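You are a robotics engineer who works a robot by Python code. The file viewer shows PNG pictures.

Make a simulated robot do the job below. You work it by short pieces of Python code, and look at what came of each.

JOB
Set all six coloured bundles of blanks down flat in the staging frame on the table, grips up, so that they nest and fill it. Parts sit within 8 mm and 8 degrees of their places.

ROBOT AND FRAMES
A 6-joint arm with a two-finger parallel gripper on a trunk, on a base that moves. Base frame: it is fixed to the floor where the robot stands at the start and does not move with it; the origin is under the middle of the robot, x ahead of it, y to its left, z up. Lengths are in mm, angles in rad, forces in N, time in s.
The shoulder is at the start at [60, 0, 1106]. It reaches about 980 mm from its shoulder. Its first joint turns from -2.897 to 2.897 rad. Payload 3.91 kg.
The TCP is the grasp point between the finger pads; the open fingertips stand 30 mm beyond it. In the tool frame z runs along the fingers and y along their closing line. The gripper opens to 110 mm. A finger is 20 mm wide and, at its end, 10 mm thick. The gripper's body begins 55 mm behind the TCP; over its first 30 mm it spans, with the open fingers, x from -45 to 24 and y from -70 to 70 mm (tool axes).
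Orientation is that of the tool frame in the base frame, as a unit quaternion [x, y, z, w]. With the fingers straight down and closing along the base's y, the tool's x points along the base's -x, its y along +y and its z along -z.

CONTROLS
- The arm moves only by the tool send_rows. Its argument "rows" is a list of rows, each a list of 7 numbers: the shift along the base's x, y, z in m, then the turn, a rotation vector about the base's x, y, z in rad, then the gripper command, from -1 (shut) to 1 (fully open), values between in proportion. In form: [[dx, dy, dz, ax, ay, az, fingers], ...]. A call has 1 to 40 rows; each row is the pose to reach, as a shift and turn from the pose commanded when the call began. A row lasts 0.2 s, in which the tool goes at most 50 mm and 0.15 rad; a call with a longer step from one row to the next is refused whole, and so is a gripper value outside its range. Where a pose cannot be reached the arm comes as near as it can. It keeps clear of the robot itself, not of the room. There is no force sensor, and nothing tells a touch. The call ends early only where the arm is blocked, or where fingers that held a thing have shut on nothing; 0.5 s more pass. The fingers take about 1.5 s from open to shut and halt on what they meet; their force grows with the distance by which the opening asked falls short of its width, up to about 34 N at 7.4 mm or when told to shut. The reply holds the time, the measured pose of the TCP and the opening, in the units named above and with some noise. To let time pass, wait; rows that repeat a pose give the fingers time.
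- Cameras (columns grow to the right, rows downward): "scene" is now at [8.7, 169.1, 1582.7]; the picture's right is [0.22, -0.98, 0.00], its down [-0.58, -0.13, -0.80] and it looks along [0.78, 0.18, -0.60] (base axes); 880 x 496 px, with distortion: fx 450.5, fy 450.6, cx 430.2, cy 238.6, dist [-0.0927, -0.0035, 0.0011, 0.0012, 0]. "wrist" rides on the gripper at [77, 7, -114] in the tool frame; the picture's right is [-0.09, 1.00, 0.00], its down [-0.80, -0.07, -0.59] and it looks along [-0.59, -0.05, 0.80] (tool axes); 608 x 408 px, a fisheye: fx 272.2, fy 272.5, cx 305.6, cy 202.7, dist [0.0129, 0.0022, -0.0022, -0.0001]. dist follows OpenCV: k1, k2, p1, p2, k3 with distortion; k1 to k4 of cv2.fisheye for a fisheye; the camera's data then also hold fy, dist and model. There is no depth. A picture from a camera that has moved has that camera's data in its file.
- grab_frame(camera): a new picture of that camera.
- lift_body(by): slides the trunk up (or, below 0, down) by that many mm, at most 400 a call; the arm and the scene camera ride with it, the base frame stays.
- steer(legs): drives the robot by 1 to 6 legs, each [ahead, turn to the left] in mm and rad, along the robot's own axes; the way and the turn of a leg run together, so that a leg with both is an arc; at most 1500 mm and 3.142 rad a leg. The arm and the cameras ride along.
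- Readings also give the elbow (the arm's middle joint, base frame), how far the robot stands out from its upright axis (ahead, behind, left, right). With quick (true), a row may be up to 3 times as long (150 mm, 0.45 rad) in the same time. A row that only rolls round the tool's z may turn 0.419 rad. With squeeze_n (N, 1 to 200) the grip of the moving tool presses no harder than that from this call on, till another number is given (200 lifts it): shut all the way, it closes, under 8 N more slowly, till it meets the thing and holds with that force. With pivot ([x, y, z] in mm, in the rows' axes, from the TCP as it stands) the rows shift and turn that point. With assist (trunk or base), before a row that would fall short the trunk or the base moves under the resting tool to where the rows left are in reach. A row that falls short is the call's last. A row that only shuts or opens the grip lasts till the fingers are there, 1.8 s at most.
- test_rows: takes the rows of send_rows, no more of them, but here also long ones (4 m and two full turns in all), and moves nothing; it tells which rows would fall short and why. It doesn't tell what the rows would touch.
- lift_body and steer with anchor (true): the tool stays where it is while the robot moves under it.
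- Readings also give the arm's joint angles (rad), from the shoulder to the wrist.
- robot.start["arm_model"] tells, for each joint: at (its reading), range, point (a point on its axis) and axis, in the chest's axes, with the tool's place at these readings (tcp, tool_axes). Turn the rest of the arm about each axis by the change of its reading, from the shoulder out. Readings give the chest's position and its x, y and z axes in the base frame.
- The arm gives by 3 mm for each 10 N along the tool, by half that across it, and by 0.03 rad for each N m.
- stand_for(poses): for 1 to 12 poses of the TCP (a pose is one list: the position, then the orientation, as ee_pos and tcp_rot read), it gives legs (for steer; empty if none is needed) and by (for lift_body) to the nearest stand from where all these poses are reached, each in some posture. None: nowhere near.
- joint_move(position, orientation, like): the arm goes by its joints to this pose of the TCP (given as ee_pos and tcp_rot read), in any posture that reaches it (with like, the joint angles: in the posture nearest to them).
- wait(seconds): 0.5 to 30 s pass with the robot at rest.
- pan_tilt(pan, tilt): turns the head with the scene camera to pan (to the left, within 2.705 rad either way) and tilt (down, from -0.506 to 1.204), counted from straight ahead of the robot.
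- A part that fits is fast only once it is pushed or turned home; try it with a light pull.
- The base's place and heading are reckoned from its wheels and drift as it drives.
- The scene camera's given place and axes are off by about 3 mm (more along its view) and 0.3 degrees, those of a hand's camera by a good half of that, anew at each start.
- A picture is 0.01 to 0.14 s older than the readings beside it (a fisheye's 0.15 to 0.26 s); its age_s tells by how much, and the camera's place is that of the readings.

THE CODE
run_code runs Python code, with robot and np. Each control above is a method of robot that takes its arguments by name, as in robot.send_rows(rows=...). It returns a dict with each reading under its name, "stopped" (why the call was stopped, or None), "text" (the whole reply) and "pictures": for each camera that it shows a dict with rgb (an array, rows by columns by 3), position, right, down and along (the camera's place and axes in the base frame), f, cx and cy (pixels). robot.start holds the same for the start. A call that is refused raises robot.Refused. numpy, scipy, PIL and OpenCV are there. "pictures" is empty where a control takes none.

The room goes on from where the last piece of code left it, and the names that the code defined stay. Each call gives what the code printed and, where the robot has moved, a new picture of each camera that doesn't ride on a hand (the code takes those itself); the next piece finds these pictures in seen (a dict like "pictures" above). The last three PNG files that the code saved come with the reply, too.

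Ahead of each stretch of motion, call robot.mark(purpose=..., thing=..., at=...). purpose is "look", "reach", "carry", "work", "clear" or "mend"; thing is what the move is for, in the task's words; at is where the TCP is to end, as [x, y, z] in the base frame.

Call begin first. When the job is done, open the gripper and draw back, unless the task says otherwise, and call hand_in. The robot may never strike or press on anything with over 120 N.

Request:
begin()

```text
The code runs in /workdir/runs/start0.
time_s: 0.0
ee_pos: [461.7, -176.5, 1069.9]
tcp_rot: [0.0, 1.0, 0.0, 0.0]
finger_gap: 110.3
joint angles: [0.412, 0.243, 0.0, 2.033, 0.0, 0.867, -0.412]
elbow: [182.3, -52.5, 1486.2]
trunk travel left (down, up): [-531.0, 79.0]
robot x, y, heading: [0.0, -3.5, -0.0]
stands out: [519.0, 260.0, 263.0, 263.0]
chest position: [-0.5, -0.1, 1106.1]
chest axes: [[1.0, 0.0, -0.0001], [0.0, 1.0, 0.0], [0.0001, 0.0, 1.0]]
head pan, tilt: [0.22, 0.639]
at 0 s; pictures: scene
```

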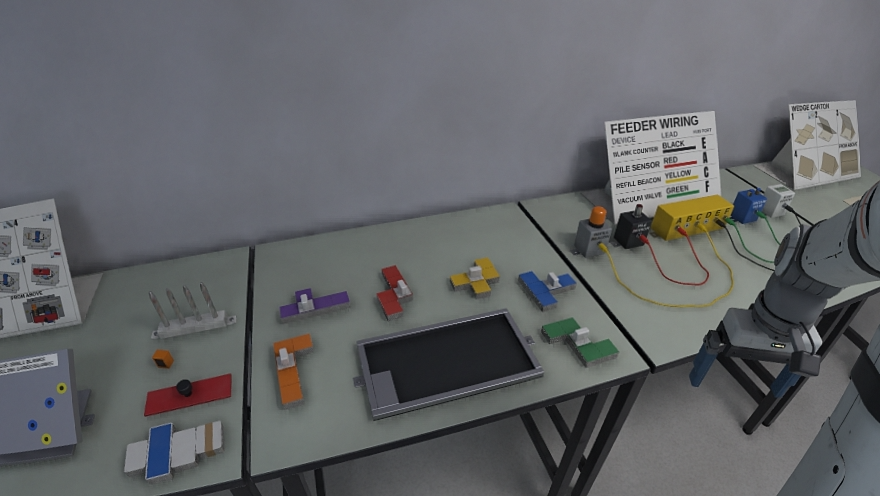

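```python
import json, cv2
from PIL import Image
s=robot.start
for k,v in s.items():
    if k!='pictures': print(k, v)
p=s['pictures']['scene']
print({k:v for k,v in p.items() if k!='rgb'})
im=Image.fromarray(p['rgb']).crop((250,230,660,440)).resize((1640,840),Image.LANCZOS); im.save('a.png')
w=robot.grab_frame(camera='wrist')
print(w.keys())
pw=w['pictures']['wrist']
print({k:v for k,v in pw.items() if k!='rgb'})
Image.fromarray(pw['rgb']).save('w.png')
```

```text
stopped None
text time_s: 0.0
ee_pos: [461.7, -176.5, 1069.9]
tcp_rot: [0.0, 1.0, 0.0, 0.0]
finger_gap: 110.3
joint angles: [0.412, 0.243, 0.0, 2.033, 0.0, 0.867, -0.412]
elbow: [182.3, -52.5, 1486.2]
trunk travel left (down, up): [-531.0, 79.0]
robot x, y, heading: [0.0, -3.5, -0.0]
stands out: [519.0, 260.0, 263.0, 263.0]
chest position: [-0.5, -0.1, 1106.1]
chest axes: [[1.0, 0.0, -0.0001], [0.0, 1.0, 0.0], [0.0001, 0.0, 1.0]]
head pan, tilt: [0.22, 0.639]
time_s 0.0
ee_pos [461.7, -176.5, 1069.9]
tcp_rot [0.0, 1.0, 0.0, 0.0]
finger_gap 110.3
joint angles [0.412, 0.243, 0.0, 2.033, 0.0, 0.867, -0.412]
elbow [182.3, -52.5, 1486.2]
trunk travel left (down, up) [-531.0, 79.0]
robot x, y, heading [0.0, -3.5, -0.0]
stands out [519.0, 260.0, 263.0, 263.0]
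chest position [-0.5, -0.1, 1106.1]
chest axes [[1.0, 0.0, -0.0001], [0.0, 1.0, 0.0], [0.0001, 0.0, 1.0]]
head pan, tilt [0.22, 0.639]
arm_model {'at': [0.41242, 0.24225, 0.0, 2.03261, 0.0, 0.86673, -0.41242], 'range': [[-2.86234, 2.86234], [-1.46608, 2.05949], [0.0, 0.0], [0.03491, 2.56563], [-2.86234, 2.86234], [-2.00713, 2.00713], [-3.00197, 3.00197]], 'point': [[59.9, 0.0, -159.8], [59.9, 0.0, 0.2], [86.3, -11.6, 116.7], [181.4, -53.2, 379.4], [286.5, -99.2, 331.6], [462.2, -176.1, 168.7], [462.2, -176.1, 98.7]], 'axis': [[0.0001, 0.0, -1.0], [0.4009, 0.9161, 0.0], [0.0, 0.0, 0.0], [0.4009, 0.9161, 0.0], [0.6983, -0.3056, -0.6473], [0.4009, 0.9161, 0.0], [0.0, 0.0, -1.0]], 'slides': [False, False, False, False, False, False, False], 'tcp': [462.2, -176.1, -36.3], 'tool_axes': [[-1.0, 0.0, 0.0], [0.0, 1.0, 0.0], [0.0, 0.0, -1.0]]}
{'position': array([   8.7,  169.1, 1582.7]), 'right': array([ 0.2183, -0.9759,  0.    ]), 'down': array([-0.5821, -0.1302, -0.8026]), 'along': array([ 0.7833,  0.1753, -0.5965]), 'f': 450.5, 'cx': 430.2, 'cy': 238.6, 'fy': 450.6, 'dist': array([-0.0927, -0.0035,  0.0011,  0.0012,  0.    ]), 'model': 'radial', 'age_s': 0.021}
dict_keys(['stopped', 'text', 'taken', 'pictures'])
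{'position': array([ 385.6, -169.3, 1185.1]), 'right': array([ 8.700e-02,  9.962e-01, -5.000e-04]), 'down': array([ 0.8019, -0.0697,  0.5935]), 'along': array([ 0.5912, -0.052 , -0.8049]), 'f': 272.2, 'cx': 305.6, 'cy': 202.7, 'fy': 272.5, 'dist': array([ 0.0129,  0.0022, -0.0022, -0.0001]), 'model': 'fisheye', 'age_s': 0.244}
at 0 s; pictures: a.png, w.png
```

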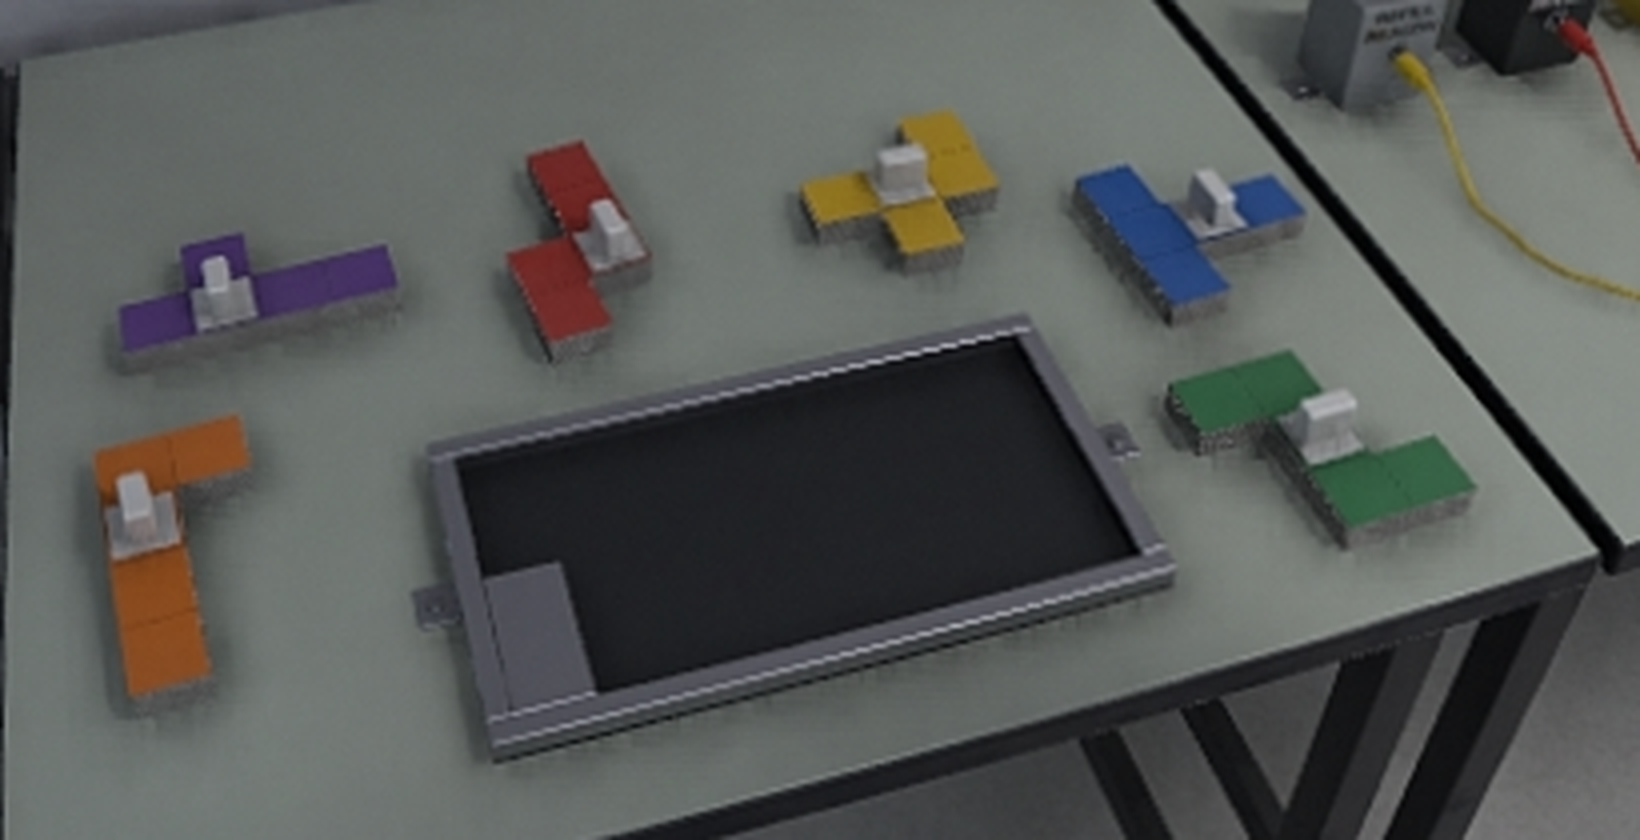

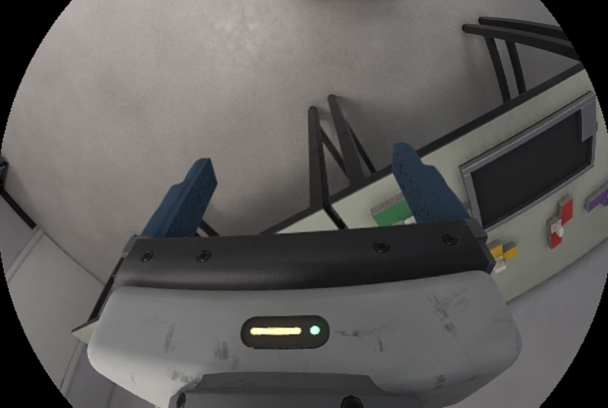

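```python
from scipy.spatial.transform import Rotation as Rot
from scipy.optimize import least_squares
def KK(c): return np.array([[c['f'],0,c['cx']],[0,c['fy'],c['cy']],[0,0,1.]])
def RR(c):
    R=np.array([c['right'],c['down'],c['along']],float)
    u,_,vt=np.linalg.svd(R); return u@vt
def rays(c,px):
    px=np.array(px,float).reshape(-1,1,2)
    if c['model']=='fisheye': n=cv2.fisheye.undistortPoints(px,KK(c),np.array(c['dist'],float))
    else: n=cv2.undistortPointsIter(px,KK(c),np.array(c['dist'],float),None,None,(3,50,1e-9))
    n=n.reshape(-1,2); d=np.c_[n,np.ones(len(n))]@RR(c)
    return d/np.linalg.norm(d,axis=1)[:,None]
def proj(c,P):
    P=np.array(P,float).reshape(-1,3)
    q=(P-np.array(c['position']))@RR(c).T
    k=c['dist']
    if c['model']=='fisheye':
        r=np.hypot(q[:,0],q[:,1])+1e-12; th=np.arctan2(r,q[:,2]); t2=th*th
        td=th*(1+k[0]*t2+k[1]*t2**2+k[2]*t2**3+k[3]*t2**4)
        x=q[:,0]/r*td;y=q[:,1]/r*td
    else:
        a=q[:,0]/q[:,2];b=q[:,1]/q[:,2];r2=a*a+b*b
        g=1+k[0]*r2+k[1]*r2**2+k[4]*r2**3
        x=a*g+2*k[2]*a*b+k[3]*(r2+2*a*a); y=b*g+k[2]*(r2+2*b*b)+2*k[3]*a*b
    return np.c_[c['f']*x+c['cx'],c['fy']*y+c['cy']]
def onz(c,px,z):
    d=rays(c,px);o=np.array(c['position']);return o+d*((z-o[2])/d[:,2])[:,None]
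def tri(obs):
    A=np.zeros((3,3));b=np.zeros(3);L=[]
    for c,px in obs:
        d=rays(c,px)[0];M=np.eye(3)-np.outer(d,d);A+=M;b+=M@c['position'];L.append((M,c['position']))
    X=np.linalg.solve(A,b);return X,[np.linalg.norm(M@(X-o)) for M,o in L]
def grab(cam,n=6):
    cs=[robot.grab_frame(camera=cam)['pictures'][cam] for i in range(n)]
    c=dict(cs[-1]);c['rgb']=np.mean([x['rgb'].astype(np.float32) for x in cs],0)
    for k in['position','right','down','along']: c[k]=np.mean([x[k] for x in cs],0)
    return c
def crop(c,box,s,name,gain=1.0):
    x0,y0,x1,y1=box
    a=cv2.resize(np.float32(c['rgb'][y0:y1,x0:x1]),None,fx=s,fy=s,interpolation=cv2.INTER_CUBIC)
    Image.fromarray(np.clip(a*gain,0,255).astype(np.uint8)).save(name)
S0=grab('scene',10);W0=grab('wrist',10)
print(S0['position'],W0['position'])
crop(S0,(340,240,640,430),5,'a.png',1.4)
crop(W0,(358,60,608,300),5,'w.png',1.4)
```

```text
[   8.7  169.1 1582.7] [ 385.6 -169.3 1185.1]
at 0 s; pictures: a.png, w.png
```

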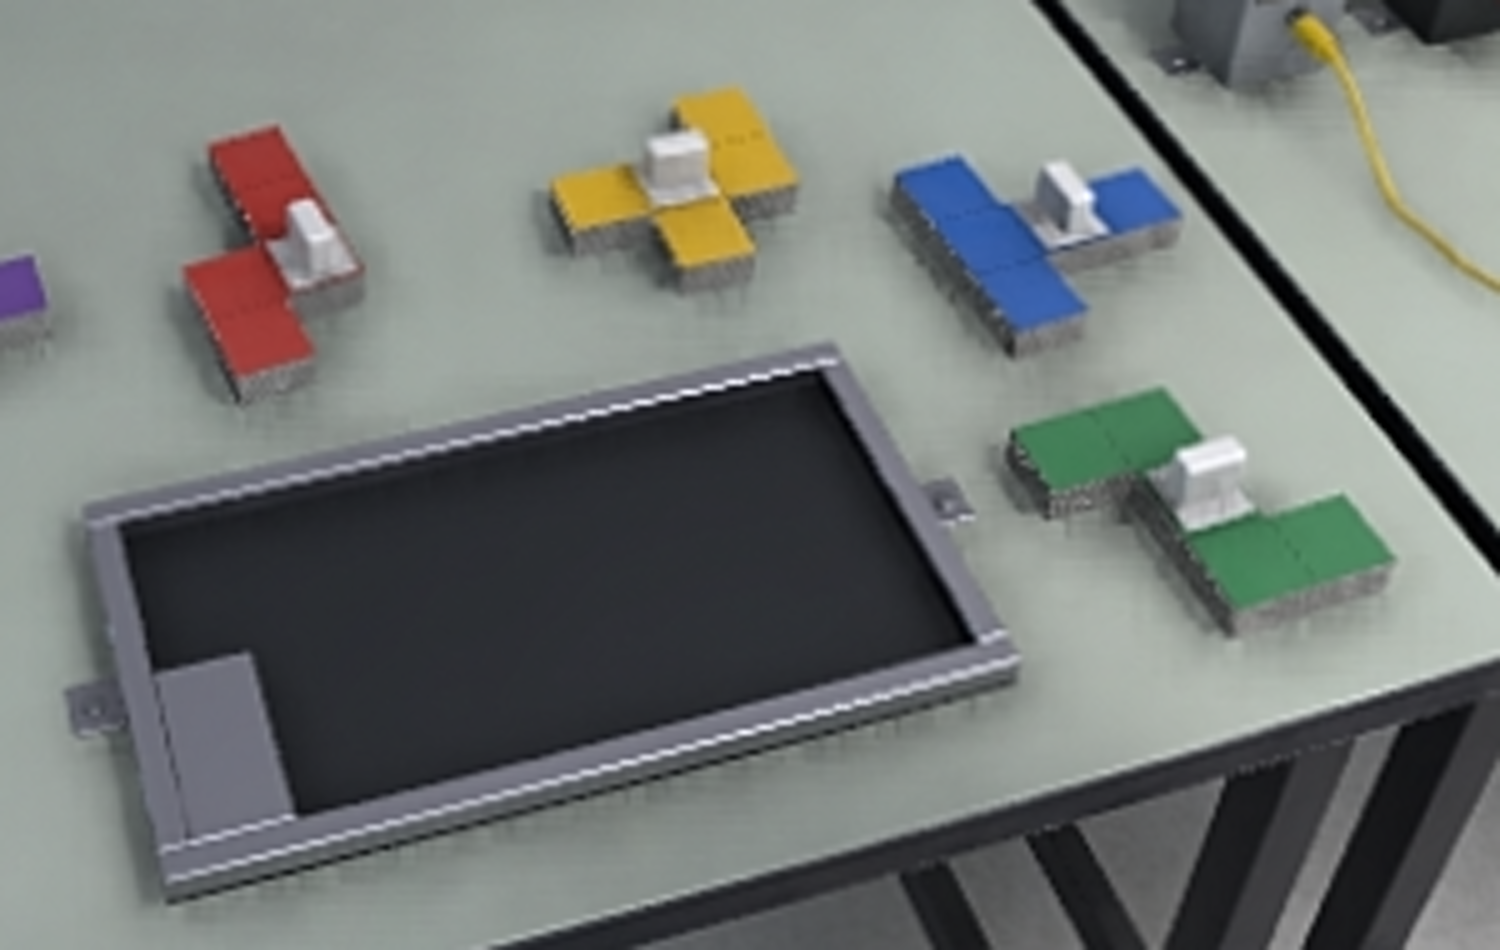

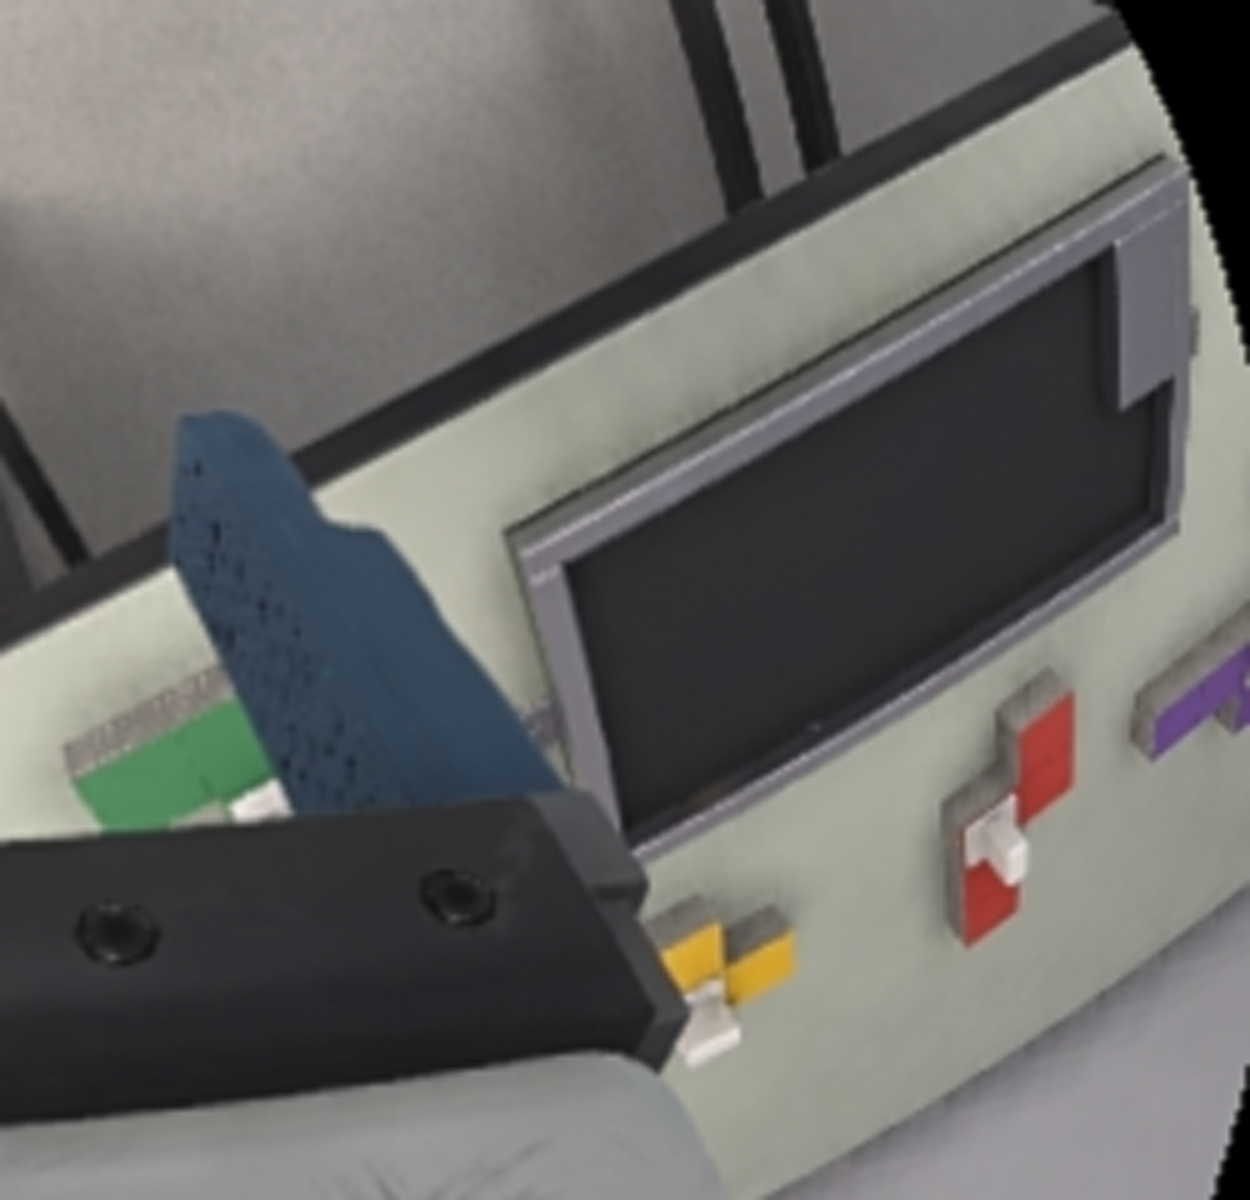

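```python
def un(p,box,s): return [(p[0]+.5)/s-.5+box[0],(p[1]+.5)/s-.5+box[1]]
pairs={'green':((1396,558),(74,782)),'greenbot':((1390,585),(65,748)),'redfarR':((278,126),(967,947)),'rednearL':((239,376),(1073,692)),'rednearR':((313,357),(1020,733)),
'block':((248,654),(1122,409)),'frameNRin':((975,642),(566,566)),'frameNRbot':((1016,682),(506,529)),'frameNLbot':((168,903),(1166,154)),'purple':((47,308),(1155,758)),'yel':((574,229),(793,930)),'yel2':((679,267),(720,921))}
for k,(a,b) in pairs.items():
    X,e=tri([(S0,un(a,(340,240),5)),(W0,un(b,(358,60),5))]);print(k,X.round(1),np.round(e,1))
```

```text
green [674.9 -83.7 845.7] [2.7 2.7]
greenbot [671.1 -84.4 832.4] [2.9 2.9]
redfarR [853.2 450.6 838.5] [2. 2.]
rednearL [679.6 418.3 840.5] [1.1 1.1]
rednearR [700.6 389.4 839.2] [0.4 0.4]
block [538.3 371.9 836.5] [0.2 0.2]
frameNRin [604.6  87.  837.7] [1.2 1.2]
frameNRbot [597.9  68.3 824.6] [1.7 1.7]
frameNLbot [432.9 372.4 823.7] [0.3 0.3]
purple [714.8 521.2 841.5] [9.6 9.6]
yel [809.2 288.5 838.9] [2. 2.]
yel2 [794.6 235.1 838.2] [2. 2.]
at 0 s; pictures: none, as the robot has not moved
```

```python
def ortho(c,z,cx,cy,w,h,s=2.0,ang=0):
    # picture up = direction ang (from +x), left = +90deg
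    u,v=np.meshgrid(np.arange(int(w*s)),np.arange(int(h*s)))
    a=(h/2-v/s);b=(w/2-u/s)
    X=cx+a*np.cos(ang)-b*np.sin(ang);Y=cy+a*np.sin(ang)+b*np.cos(ang)
    p=proj(c,np.c_[X.ravel(),Y.ravel(),np.full(X.size,z)]).astype(np.float32)
    return cv2.remap(np.float32(c['rgb']),p[:,0].reshape(X.shape),p[:,1].reshape(X.shape),cv2.INTER_CUBIC)
def sv(a,n,g=1.0): Image.fromarray(np.clip(a*g,0,255).astype(np.uint8)).save(n)
o=ortho(S0,840,650,300,900,700,1.6)*1.4
for x in range(300,1001,100):
    v=int((350-(x-650))*1.6);cv2.line(o,(0,v),(1440,v),(255,255,255),1);cv2.putText(o,str(x),(0,v),0,.5,(255,255,0))
for y in range(-100,751,100):
    u=int((450-(y-300))*1.6);cv2.line(o,(u,0),(u,1120),(255,255,255),1);cv2.putText(o,str(y),(u,15),0,.5,(255,255,0))
sv(o,'a.png')
```

```text
at 0 s; pictures: a.png
```

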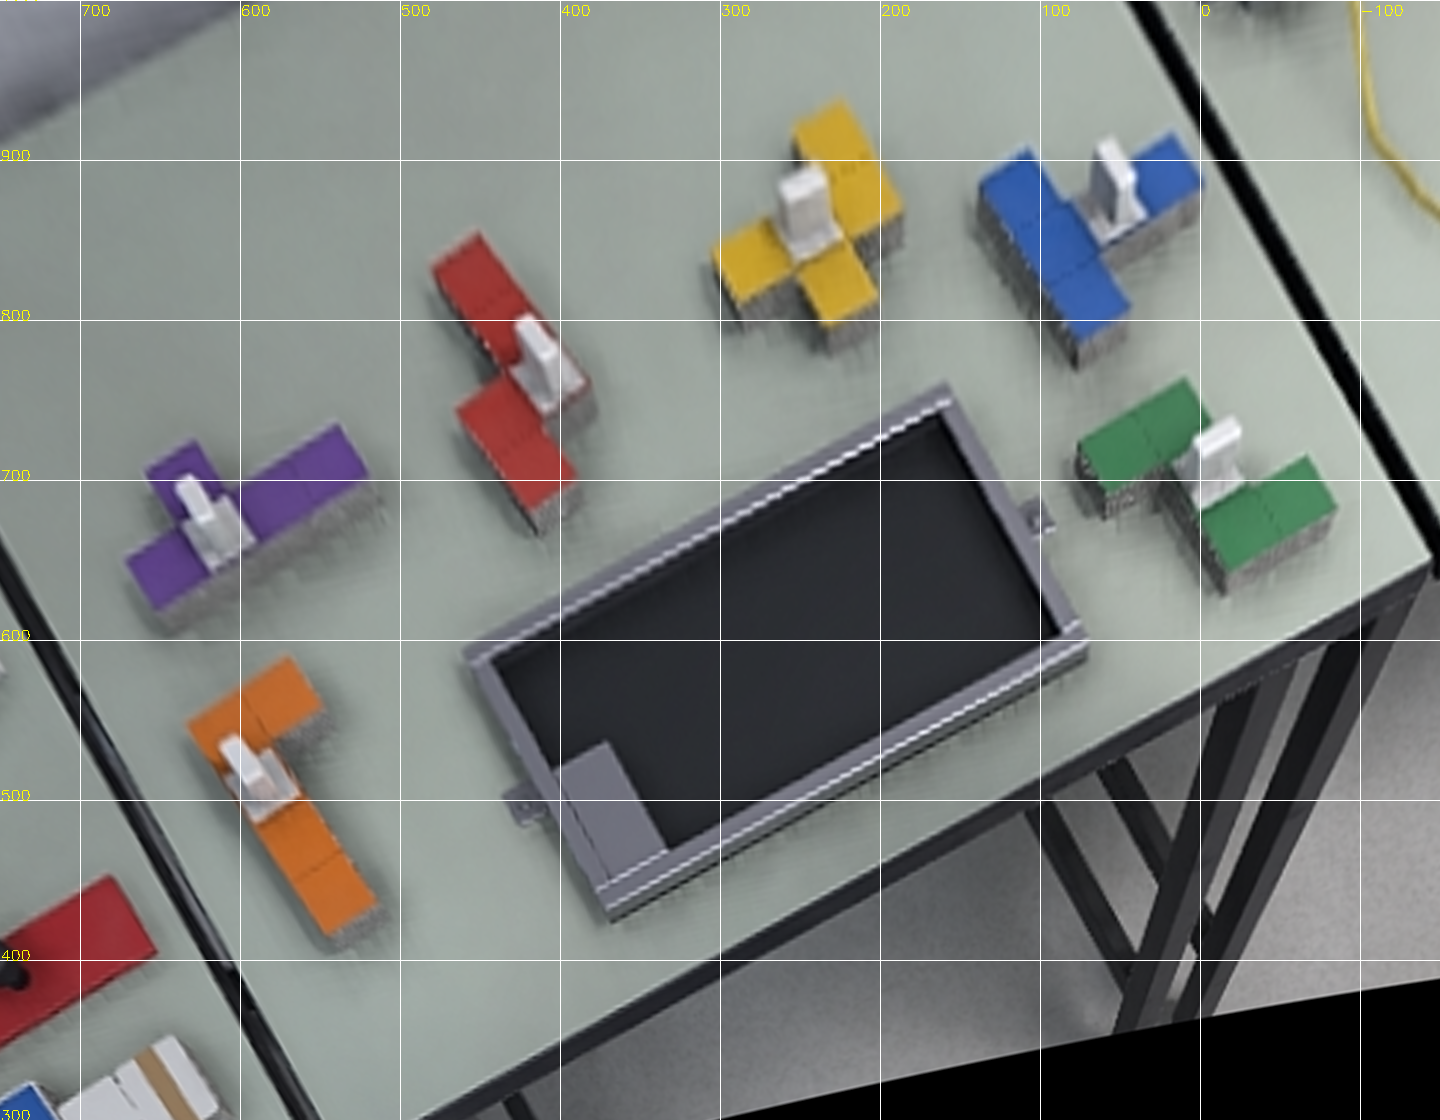

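```python
# cells (u right, v away) relative to grip cell; gl = grip long axis
PC={'orange':([(0,-2),(0,-1),(0,0),(0,1),(1,1)],'v'),
'purple':([(-1,0),(0,0),(1,0),(2,0),(0,1)],'v'),
'red':([(-1,-1),(-1,0),(0,0),(0,1),(0,2)],'v'),
'yellow':([(0,-1),(-1,0),(0,0),(1,0),(1,1)],'u'),
'blue':([(-1,-1),(-1,0),(-1,1),(0,0),(1,0)],'v'),
'green':([(-1,1),(0,1),(0,0),(0,-1),(1,-1)],'u')}
def rotc(cs,k):
    for i in range(k%4): cs=[(-v,u) for u,v in cs]
    return cs
free={(u,v) for u in range(8) for v in range(4)}-{(0,0),(0,1)}
sols=[]
def rec(free,left,cur):
    if not left: sols.append(dict(cur));return
    t=min(free)
    for n in left:
        for k in range(4):
            cs=rotc(PC[n][0],k);m=min(cs);g=(t[0]-m[0],t[1]-m[1])
            S={(u+g[0],v+g[1]) for u,v in cs}
            if S<=free: rec(free-S,left-{n},cur+[(n,(g,k))])
rec(free,set(PC),[])
for s_ in sols:
    print(s_)
    G=[['#']*8 for _ in range(4)]
    for n,(g,k) in s_.items():
        for u,v in rotc(PC[n][0],k): G[v+g[1]][u+g[0]]=n[0].upper() if (u,v)==(0,0) else n[0]
    print('\n'.join(' '.join(r) for r in G[::-1]))
def quat(yaw): return (Rot.from_euler('z',yaw)*Rot.from_quat([0,1,0,0])).as_quat()
P=[[860,245,875],[865,55,875],[698,-7,875],[510,585,875],[668,612,875],[763,407,875],[540,230,875],[668,612,980],[860,245,980]]
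print(robot.stand_for(poses=[list(p)+list(quat(.5)) for p in P])['text'])
```

```text
{'green': ((1, 1), 0), 'red': ((2, 3), 1), 'yellow': ((3, 1), 0), 'orange': ((5, 3), 3), 'blue': ((5, 1), 1), 'purple': ((7, 1), 1)}
r r R o o O o p
g g r r y b o p
# G y Y y B p P
# g g y b b b p
{'green': ((1, 1), 2), 'red': ((2, 3), 1), 'yellow': ((3, 1), 0), 'orange': ((5, 3), 3), 'blue': ((5, 1), 1), 'purple': ((7, 1), 1)}
r r R o o O o p
g g r r y b o p
# G y Y y B p P
# g g y b b b p
legs: [[0.0, 0.321], [237.2, 0.0], [0.0, -0.321]]
by: 0.0
at 0 s; pictures: scene
```

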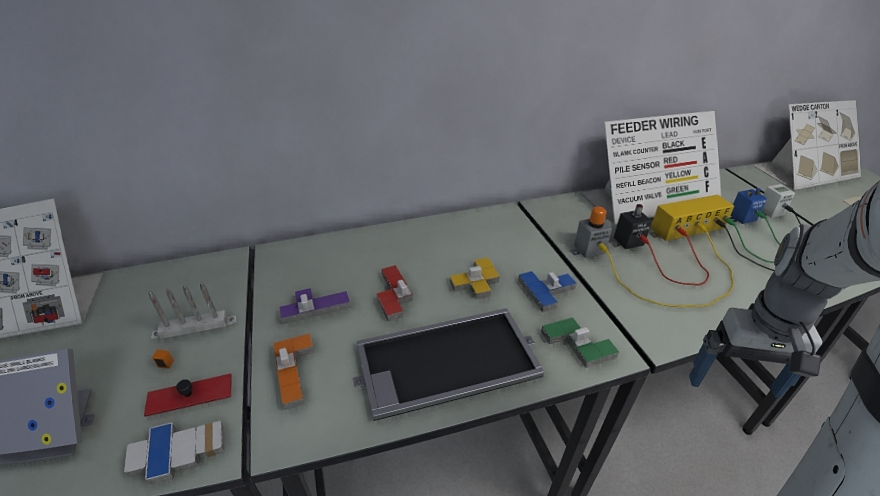

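```python
robot.mark(purpose='reach',thing='green bundle of blanks (drive up to the table)',at=[664,115,1070])
r=robot.steer(legs=[[182,0.505]]);print(r['text'])
robot.mark(purpose='look',thing='staging frame and bundles',at=r['ee_pos'])
r=robot.pan_tilt(pan=-0.2,tilt=0.92);print(r['text'])
S1=grab('scene',10);W1=grab('wrist',10)
crop(W1,(0,0,608,408),2,'w.png',1.3)
print(S1['position'],W1['position'])
```

```text
time_s: 2.3
ee_pos: [670.9, 109.1, 1069.8]
tcp_rot: [-0.259, 0.966, -0.001, -0.001]
finger_gap: 110.3
joint angles: [0.414, 0.243, 0.0, 2.032, 0.0, 0.867, -0.414]
elbow: [363.0, 74.5, 1487.5]
trunk travel left (down, up): [-531.0, 79.0]
robot x, y, heading: [180.2, 33.2, 0.522]
stands out: [519.0, 260.0, 263.0, 263.0]
chest position: [181.4, 31.2, 1106.8]
chest axes: [[0.8652, 0.5014, 0.0001], [-0.5014, 0.8652, 0.0002], [0.0, -0.0002, 1.0]]
head pan, tilt: [0.22, 0.639]
time_s: 3.6
ee_pos: [670.9, 109.4, 1069.8]
tcp_rot: [-0.259, 0.966, -0.001, -0.001]
finger_gap: 110.3
joint angles: [0.414, 0.243, 0.0, 2.032, 0.0, 0.867, -0.414]
elbow: [363.0, 74.5, 1487.5]
trunk travel left (down, up): [-531.0, 79.0]
robot x, y, heading: [180.2, 33.2, 0.522]
stands out: [520.0, 260.0, 263.0, 263.0]
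chest position: [181.4, 31.4, 1106.8]
chest axes: [[0.8652, 0.5014, -0.0001], [-0.5014, 0.8652, 0.0], [0.0001, 0.0001, 1.0]]
head pan, tilt: [-0.201, 0.922]
[ 109.8  146.1 1559.7] [ 599.9   76.8 1184.4]
at 4 s; pictures: scene, w.png
```

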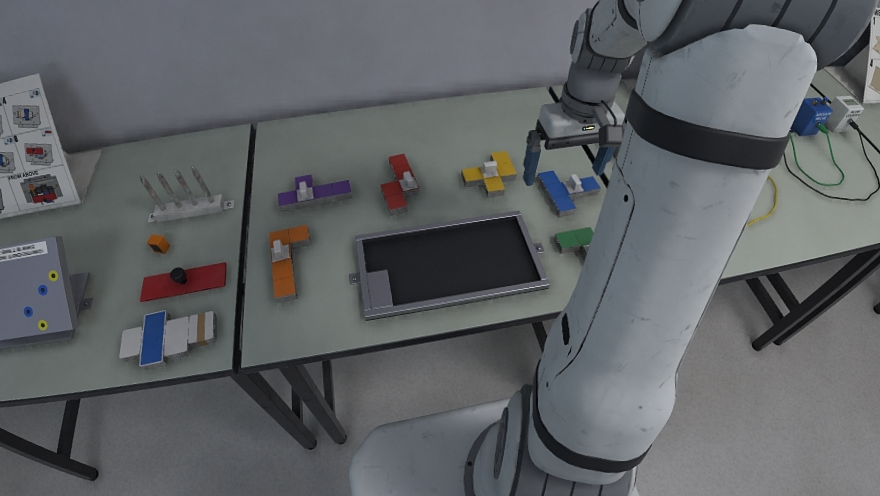

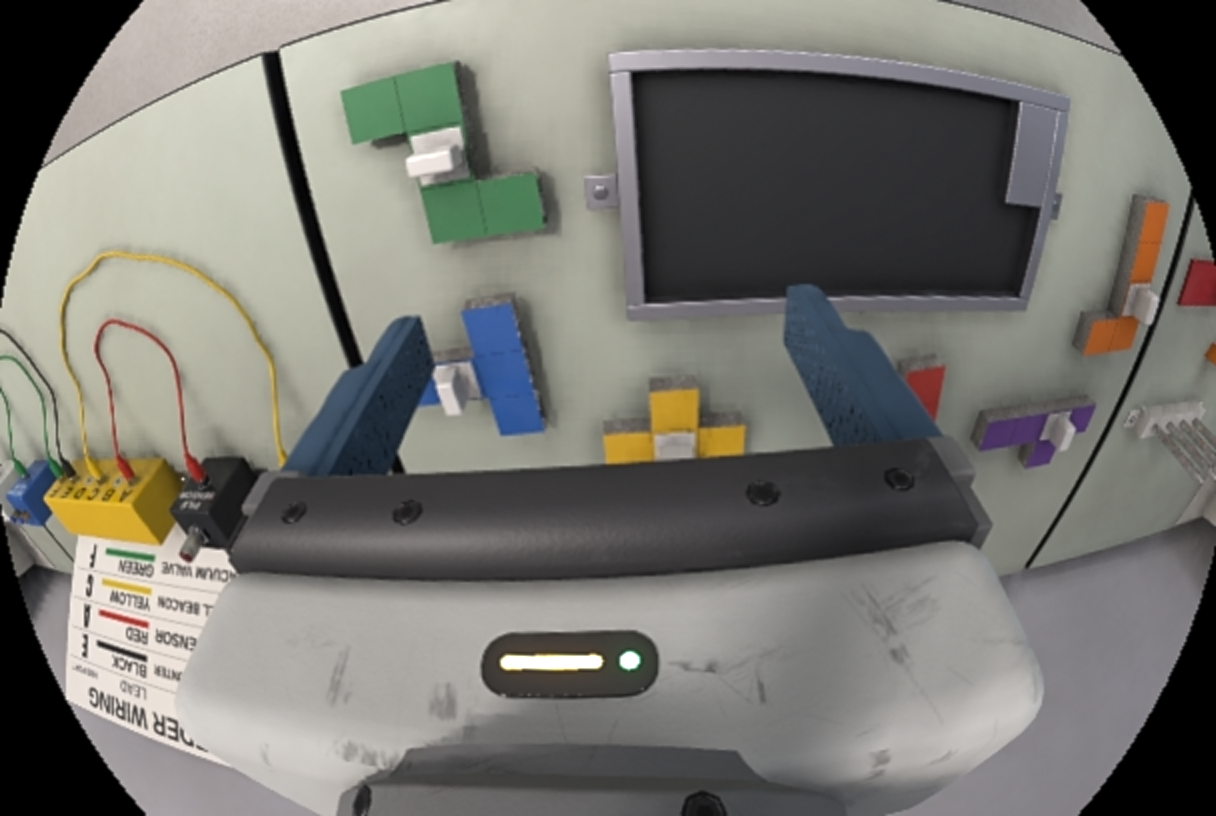

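```python
TH=0.505
a=ortho(S1,840,690,290,820,420,1.8,TH);b=ortho(W1,840,690,290,820,420,1.8,TH)
sv(np.vstack([a,b]),'a.png',1.35)
crop(W1,(160,20,330,230),6,'w.png',1.2)
```

```text
at 4 s; pictures: a.png, w.png
```

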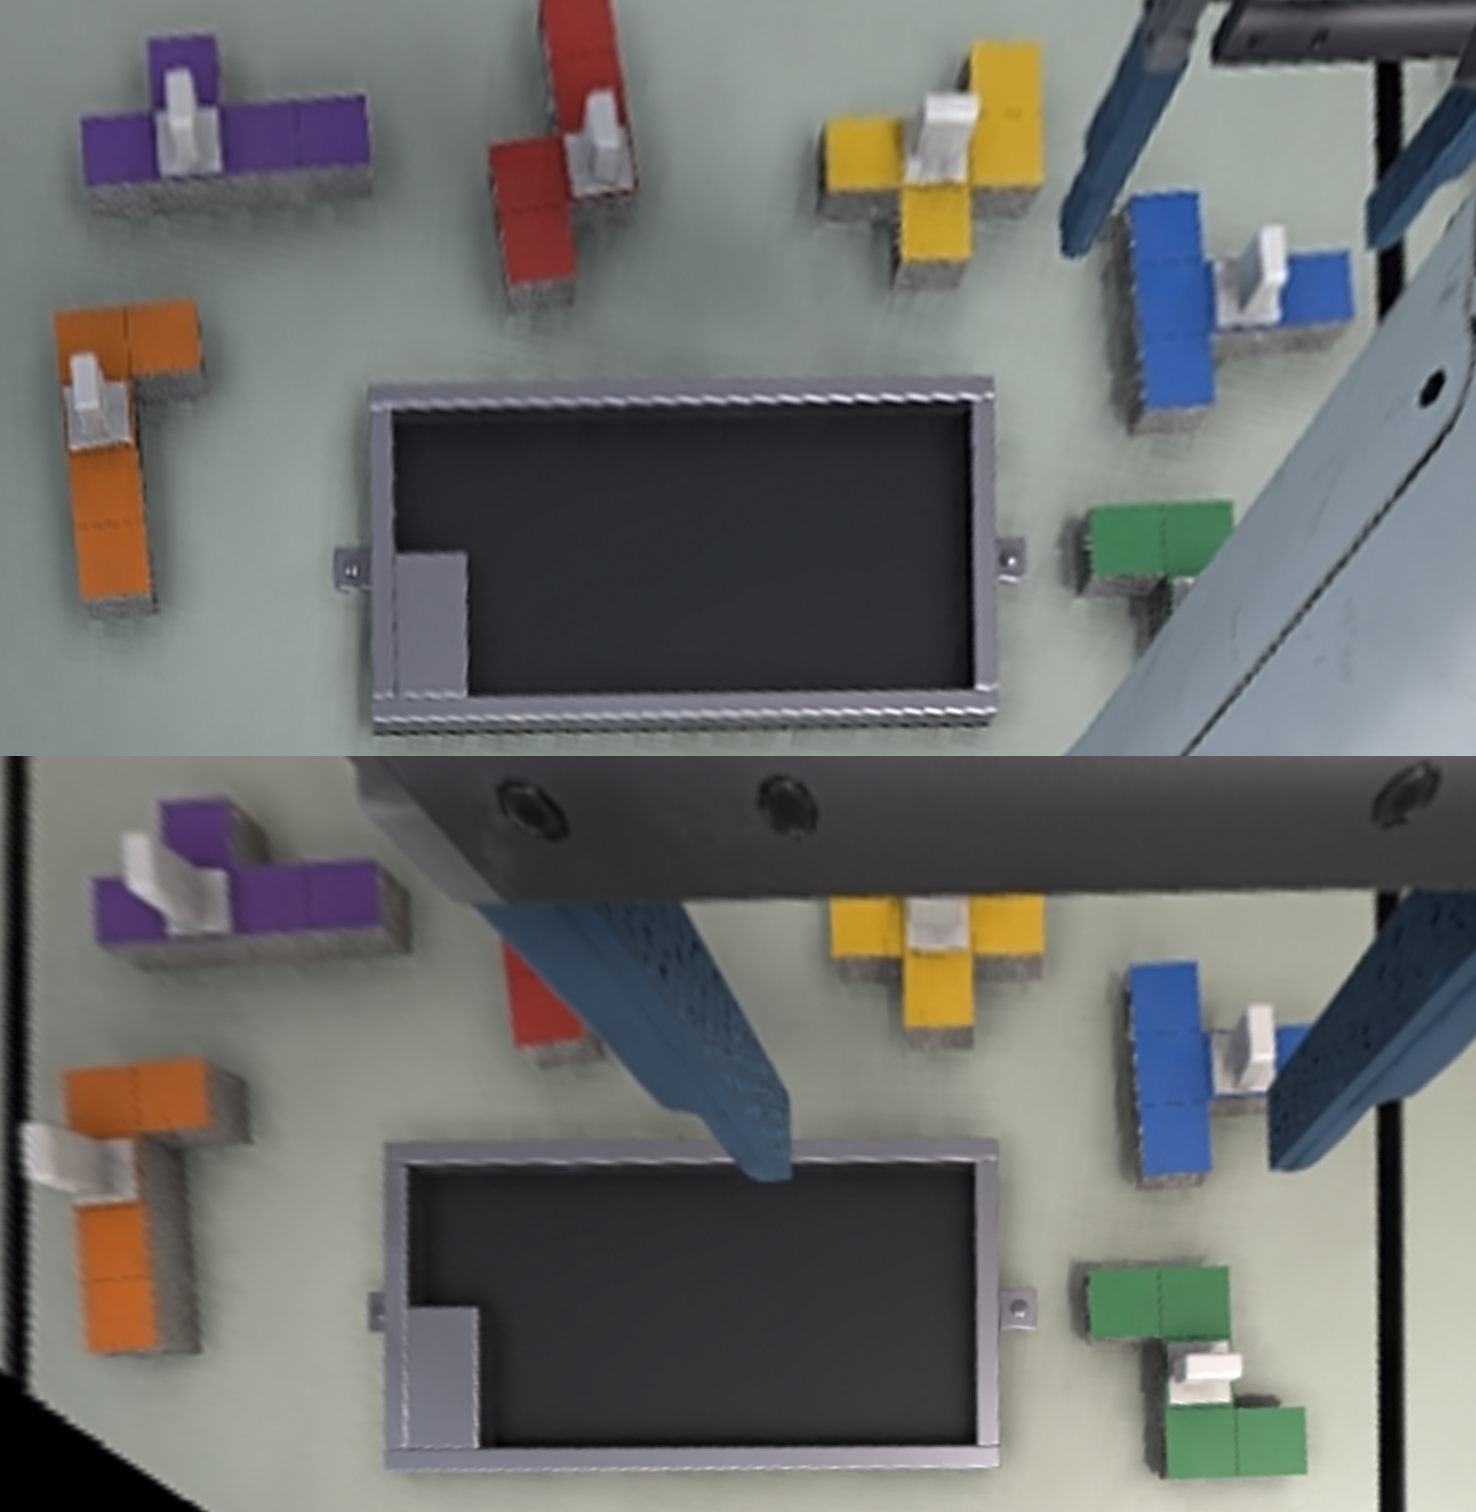

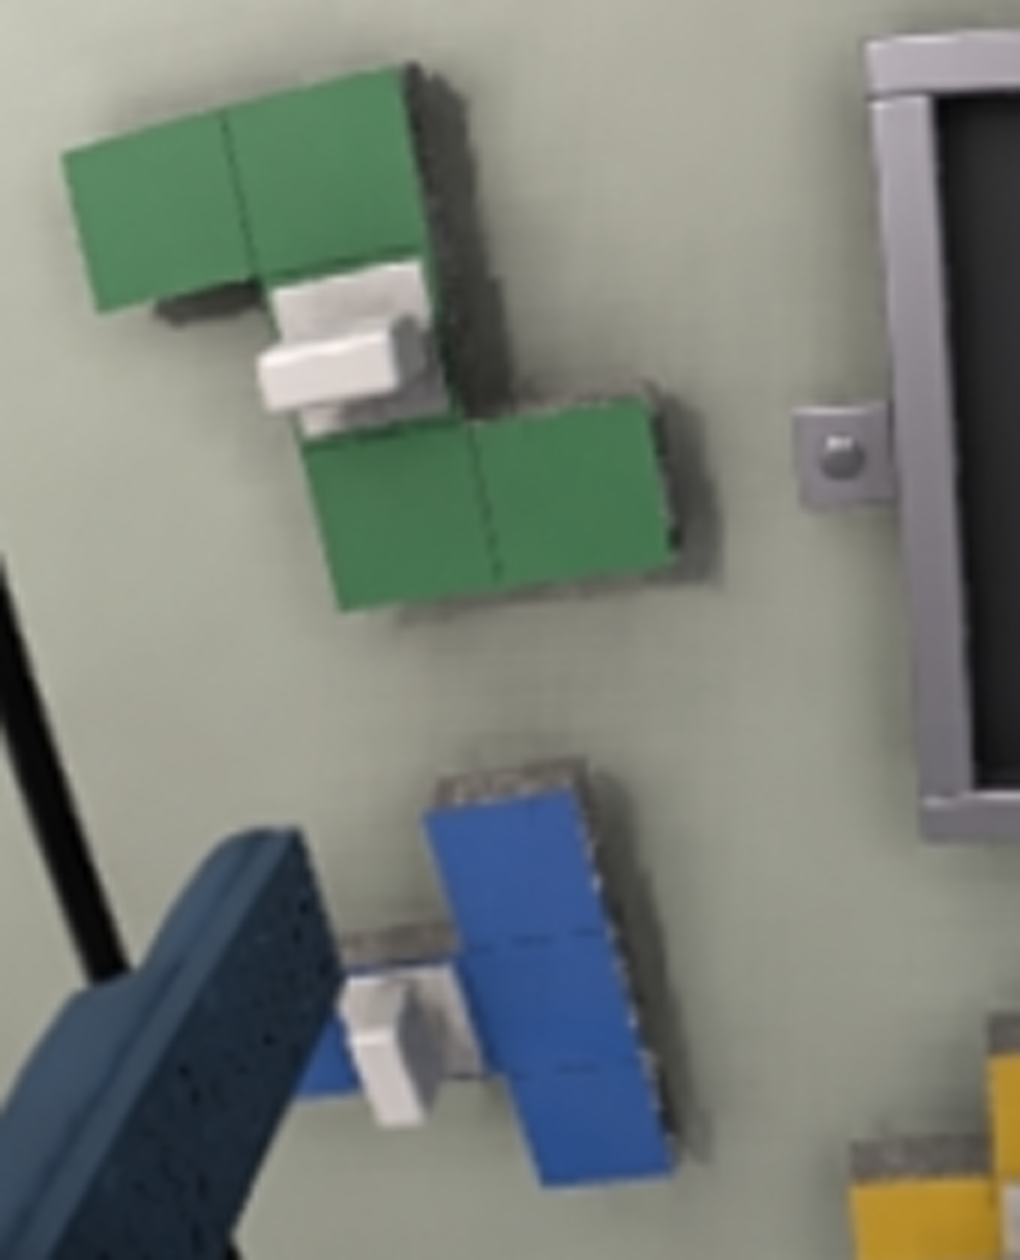

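```python
from scipy.ndimage import map_coordinates
def o2w(px,py,cx=690,cy=290,w=820,h=420,s=1.8,ang=TH):
    a=h/2-py/s;b=w/2-px/s;return [cx+a*np.cos(ang)-b*np.sin(ang),cy+a*np.sin(ang)+b*np.cos(ang)]
def uv2w(pose,uv,z):
    x,y,t=pose[:3];uv=np.array(uv,float).reshape(-1,2)
    return np.c_[x+uv[:,1]*np.cos(t)+uv[:,0]*np.sin(t),y+uv[:,1]*np.sin(t)-uv[:,0]*np.cos(t),np.full(len(uv),z)]
def w2uv(pose,P):
    x,y,t=pose[:3];P=np.atleast_2d(P);dx=P[:,0]-x;dy=P[:,1]-y
    return np.c_[dx*np.sin(t)-dy*np.cos(t),dx*np.cos(t)+dy*np.sin(t)]
def samples(n,m=6):
    cs=PC[n][0];A=[];N=[]
    for c in cs:
        if c==(0,0): continue
        for d in [(1,0),(-1,0),(0,1),(0,-1)]:
            if (c[0]+d[0],c[1]+d[1]) in cs: continue
            for t in np.linspace(-.35,.35,m):
                A.append([c[0]+d[0]*.5-d[1]*t,c[1]+d[1]*.5+d[0]*t]);N.append(d)
    return np.array(A),np.array(N,float)
def fsamples():
    A=[];N=[]
    for t in np.arange(-3.8,3.81,.2):
        A.append([t,2]);N.append([0,1])
        if t>-2.8: A.append([t,-2]);N.append([0,-1])
    for t in np.arange(-1.8,1.81,.15):
        A.append([4,t]);N.append([1,0])
        if t>.2: A.append([-4,t]);N.append([-1,0])
    return np.array(A),np.array(N,float)
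def samp(c,p):
    return np.stack([map_coordinates(c['rgb'][...,k],[p[...,1],p[...,0]],order=1,mode='nearest') for k in range(3)],-1)
COL={'orange':(160,80,25),'purple':(65,35,105),'red':(130,35,35),'yellow':(165,125,25),'blue':(35,70,140),'green':(50,105,60)}
def chroma(a): a=np.array(a,float);return a-a.mean(-1,keepdims=True)
def findedges(c,P,Pn,name,rng=3.0):
    p=proj(c,P);
    T=np.cross(Pn-P,[0,0,1.]);t=proj(c,P+T)-p;t/=np.linalg.norm(t,axis=1)[:,None]
    n=np.c_[-t[:,1],t[:,0]];n*=np.sign(((proj(c,Pn)-p)*n).sum(1))[:,None]
    ss=np.arange(-rng-3,rng+3.01,.25)
    pr=samp(c,p[:,None]+ss[None,:,None]*n[:,None]);out=[]
    H,W=c['rgb'].shape[:2]
    for i in range(len(P)):
        if not(6<p[i,0]<W-7 and 6<p[i,1]<H-7):continue
        if 'mask' in c and c['mask'][int(p[i,1]),int(p[i,0])]:continue
        if name=='frame': f=-pr[i].mean(1)
        else:
            cd=chroma(COL[name]);cd/=np.linalg.norm(cd);f=chroma(pr[i])@cd
        g=f[:-6]-f[6:];j=np.argmax(g[9:-9])+12
        a=f[j-12:j-7].mean();b=f[j+8:j+13].mean();ci=pr[i][j-12:j-7].mean(0);co=pr[i][j+8:j+13].mean(0)
        if name=='frame':
            if -a>60 or a-b<35 or np.linalg.norm(chroma(co))>16 or np.linalg.norm(chroma(ci))>10:continue
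        else:
            if a<18 or a<.93*np.linalg.norm(chroma(ci)) or b>.5*a:continue
        h=(a+b)/2;ks=[k for k in range(j-6,j+6) if f[k]>=h>f[k+1]]
        if len(ks)!=1:continue
        k=ks[0];s=ss[k]+.25*(f[k]-h)/(f[k]-f[k+1])
        out.append((i,*(p[i]+s*n[i]),*n[i]))
    return np.array(out).reshape(-1,5)
def corr(c,d):
    R=RR(c);c2=dict(c);c2['position']=np.array(c['position'])+np.array(d[:3])@R
    R2=Rot.from_rotvec(np.array(d[3:6])*1e-3).as_matrix().T@R
    c2['right'],c2['down'],c2['along']=R2;return c2
def wcorr(c,d,piv=None):
    R=RR(c);c2=dict(c);Q=Rot.from_rotvec(np.array(d[3:6])*1e-3).as_matrix()
    piv=np.array(c['position']) if piv is None else np.array(piv)
    c2['position']=piv+Q@(np.array(c['position'])-piv)+d[:3];c2['right'],c2['down'],c2['along']=R@Q.T;return c2
G=dict(p=40.,g=1.,zt=840.,zf=837.,gf=1.)
def mpts(name,pose,G,idx=None,z=None):
    if name=='frame':
        A,N=FS;uv=A*G['p']+N*G['gf'];z=G['zf']
    else:
        A,N=PS[name];uv=A*G['p']-N*G['g'];z=G['zt'] if z is None else z
    if idx is not None: return uv2w(pose,uv[idx],z)
    return uv2w(pose,uv,z),uv2w(pose,uv+N,z)
FS=fsamples();PS={n:samples(n) for n in PC}
def fit1(c,name,pose,G,z=None,rngs=(6,4,2.5)):
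    pose=np.array(pose,float)
    for rng in rngs:
        P,Pn=mpts(name,pose,G,z=z);E=findedges(c,P,Pn,name,rng)
        if len(E)<10:return pose,E,9
        idx=E[:,0].astype(int);p0=pose.copy()
        f=lambda q:np.r_[((proj(c,mpts(name,q,G,idx,z))-E[:,1:3])*E[:,3:]).sum(1),(q-p0)*[.02,.02,1]]
        r=least_squares(f,pose,loss='cauchy',f_scale=rng/5,x_scale=[1,1,.01]);pose=r.x
    return pose,E,np.median(abs(r.fun[:-3]))
PO={'purple':o2w(188,143)+[TH+.09],'red':o2w(597,162)+[TH+.12],'yellow':o2w(936,152)+[TH],'blue':o2w(1244,295)+[TH+.08],'green':o2w(1200,1372-756)+[TH+.03],'orange':o2w(100,416)+[TH+.09],'frame':o2w(686,551)+[TH+.015]}
def polymask(c,polys):
    m=np.zeros(c['rgb'].shape[:2],np.uint8)
    for p in polys: cv2.fillPoly(m,[np.array(p,np.int32)],1)
    if c['model']=='fisheye':
        yy,xx=np.mgrid[:408,:608];m[np.hypot(xx-305.6,yy-202.7)>298]=1
    c['mask']=m
body=[(60,408),(115,232),(480,213),(540,408)]
for c in (W0,W1): polymask(c,[body,[(132,240),(168,180),(195,153),(215,153),(222,185),(196,240)],[(388,138),(414,138),(445,168),(478,222),(412,228),(387,172)]])
polymask(S1,[[(520,185),(530,90),(880,0),(880,496),(520,496),(545,320),(603,180),(545,160),(538,187)]])
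V={'S0':S0,'W0':W0,'S1':S1,'W1':W1};OB={}
for vn,c in V.items():
    for n in PO:
        q,E,e=fit1(c,n,PO[n],G);print(vn,n,q.round(3),len(E),round(e,2))
        if len(E)>=14 and e<.6:OB[vn,n]=E
```

```text
S0 purple [6.65833e+02 6.12657e+02 5.70000e-01] 66 0.04
S0 red [7.63309e+02 4.07306e+02 6.36000e-01] 57 0.08
S0 yellow [8.56944e+02 2.45861e+02 5.11000e-01] 66 0.14
S0 blue [8.68725e+02 5.74590e+01 5.73000e-01] 59 0.1
S0 green [ 7.0359e+02 -4.4810e+00  5.3300e-01] 59 0.11
S0 orange [508.581 585.816   0.59 ] 60 0.08
S0 frame [5.98871e+02 2.65217e+02 5.08000e-01] 109 0.25
W0 purple [6.64452e+02 6.08327e+02 5.65000e-01] 19 0.09
W0 red [7.58509e+02 4.03231e+02 6.18000e-01] 55 0.15
W0 yellow [8.49423e+02 2.42625e+02 5.00000e-01] 28 0.08
W0 blue [8.66359e+02 6.62880e+01 5.85000e-01] 0 9
W0 green [6.9846e+02 1.4020e+00 5.3500e-01] 7 9
W0 orange [500.041 589.987   0.595] 0 9
W0 frame [5.97109e+02 2.64653e+02 4.97000e-01] 99 0.35
S1 purple [6.56678e+02 6.20105e+02 5.83000e-01] 66 0.06
S1 red [7.56878e+02 4.15575e+02 6.49000e-01] 60 0.11
S1 yellow [8.52740e+02 2.55406e+02 5.24000e-01] 66 0.16
S1 blue [8.66836e+02 6.67810e+01 5.88000e-01] 53 0.14
S1 green [7.02549e+02 3.25700e+00 5.48000e-01] 21 0.04
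S1 orange [499.536 591.026   0.604] 60 0.1
S1 frame [5.94500e+02 2.70869e+02 5.21000e-01] 109 0.19
W1 purple [6.57116e+02 6.13349e+02 5.74000e-01] 54 0.11
W1 red [7.55122e+02 4.09536e+02 6.34000e-01] 12 0.03
W1 yellow [8.47658e+02 2.50806e+02 5.16000e-01] 33 0.08
W1 blue [8.60267e+02 6.42850e+01 5.78000e-01] 43 0.07
W1 green [6.97823e+02 2.64000e+00 5.41000e-01] 60 0.16
W1 orange [501.578 586.716   0.593] 60 0.06
W1 frame [5.94532e+02 2.70094e+02 5.11000e-01] 101 0.22
at 4 s; pictures: none, as the robot has not moved
```

```python
GK=['p','g','zt','zf','gf'];CC={'radial':np.zeros(6),'fisheye':np.zeros(6)};VC={};ODO=np.zeros(6)
def base(n): return n.split('_')[0]
def cam(vn,CC_=None,VC_=None,ODO_=None):
    CC_=CC if CC_ is None else CC_;VC_=VC if VC_ is None else VC_;ODO_=ODO if ODO_ is None else ODO_
    c=V[vn];c=corr(c,CC_[c['model']]);c=wcorr(c,VC_.get(vn,np.zeros(6)))
    if vn in('S0','W0'):c=wcorr(c,ODO_,[0,0,0])
    return c
def BA(verbose=True):
    global ODO
    ns=sorted({n for _,n in OB});vs=sorted({v for v,_ in OB})
    x0=np.r_[[G[k] for k in GK],CC['radial'],CC['fisheye'],ODO,np.ravel([np.array(PO[n])*[1,1,100] for n in ns]),np.ravel([VC.get(v,np.zeros(6)) for v in vs])]
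    def unp(x):
        g=dict(zip(GK,x[:5]));cc={'radial':x[5:11],'fisheye':x[11:17]};od=x[17:23]
        po={n:x[23+3*i:26+3*i]/[1,1,100] for i,n in enumerate(ns)};o=23+3*len(ns)
        return g,cc,od,po,{v:x[o+6*i:o+6*i+6] for i,v in enumerate(vs)}
    def f(x):
        g,cc,od,po,vc=unp(x);cs={v:cam(v,cc,vc,od) for v in vs};R=[]
        for (v,n),E in OB.items():
            r=((proj(cs[v],mpts(base(n),po[n],g,E[:,0].astype(int)))-E[:,1:3])*E[:,3:]).sum(1)/(.7 if n=='frame' else .35)
            R.append(np.sign(r)*np.sqrt(np.log1p(r*r)))
        R+=[cc['radial']/[3,3,5,5,5,5],cc['fisheye']/[1.7,1.7,2.5,3,3,3],od/[15,15,.5,.3,.3,20]]+[vc[v]/[.35,.35,.35,1,1,1] for v in vs]
        return np.concatenate(R)
    r=least_squares(f,x0,max_nfev=25);g,cc,od,po,vc=unp(r.x)
    G.update(g);CC.update(cc);ODO=od;PO.update(po);VC.update(vc)
    sd=np.sqrt(np.diag(np.linalg.inv(r.jac.T@r.jac)))
    if verbose:
        print({k:round(v,2) for k,v in G.items()},sd[:5].round(2));print(CC,sd[11:17].round(2),ODO)
        for i,n in enumerate(ns):print(n,PO[n],sd[23+3*i:26+3*i].round(2))
        for v in vs:print(v,VC[v].round(2))
np.set_printoptions(precision=3,suppress=True,linewidth=160)
BA()
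crop(W1,(195,55,245,100),16,'w.png',1.1)
crop(S0,(560,318,605,358),18,'a.png',1.3)
```

```text
{'p': np.float64(40.2), 'g': np.float64(1.01), 'zt': np.float64(838.65), 'zf': np.float64(833.79), 'gf': np.float64(0.14)} [0.19 0.04 3.22 3.22 0.14]
{'radial': array([-0.38 ,  0.542,  5.147,  0.497,  1.006,  5.561]), 'fisheye': array([ 0.387,  1.195, -0.376, -5.362, -1.533, -0.92 ])} [1.52 1.41 2.39 1.11 1.45 1.78] [-2.272 -3.827  0.072  0.001 -0.07  12.109]
blue [865.368  65.345   0.579] [2.98 1.79 0.29]
frame [596.682 271.004   0.512] [1.98 1.75 0.24]
green [701.098   2.833   0.54 ] [2.33 1.64 0.27]
orange [503.255 590.341   0.599] [1.96 2.81 0.26]
purple [660.096 618.555   0.576] [2.42 3.   0.3 ]
red [758.676 413.656   0.644] [2.63 2.28 0.28]
yellow [852.579 253.654   0.519] [2.94 1.95 0.31]
S0 [-0.06  0.08  0.02  0.09  0.12  0.64]
S1 [ 0.07 -0.07 -0.05 -0.13 -0.17 -0.79]
W0 [ 0.06 -0.09  0.02  0.17 -0.63 -0.52]
W1 [-0.07  0.07  0.02 -0.39 -0.17  0.5 ]
at 4 s; pictures: w.png, a.png
```

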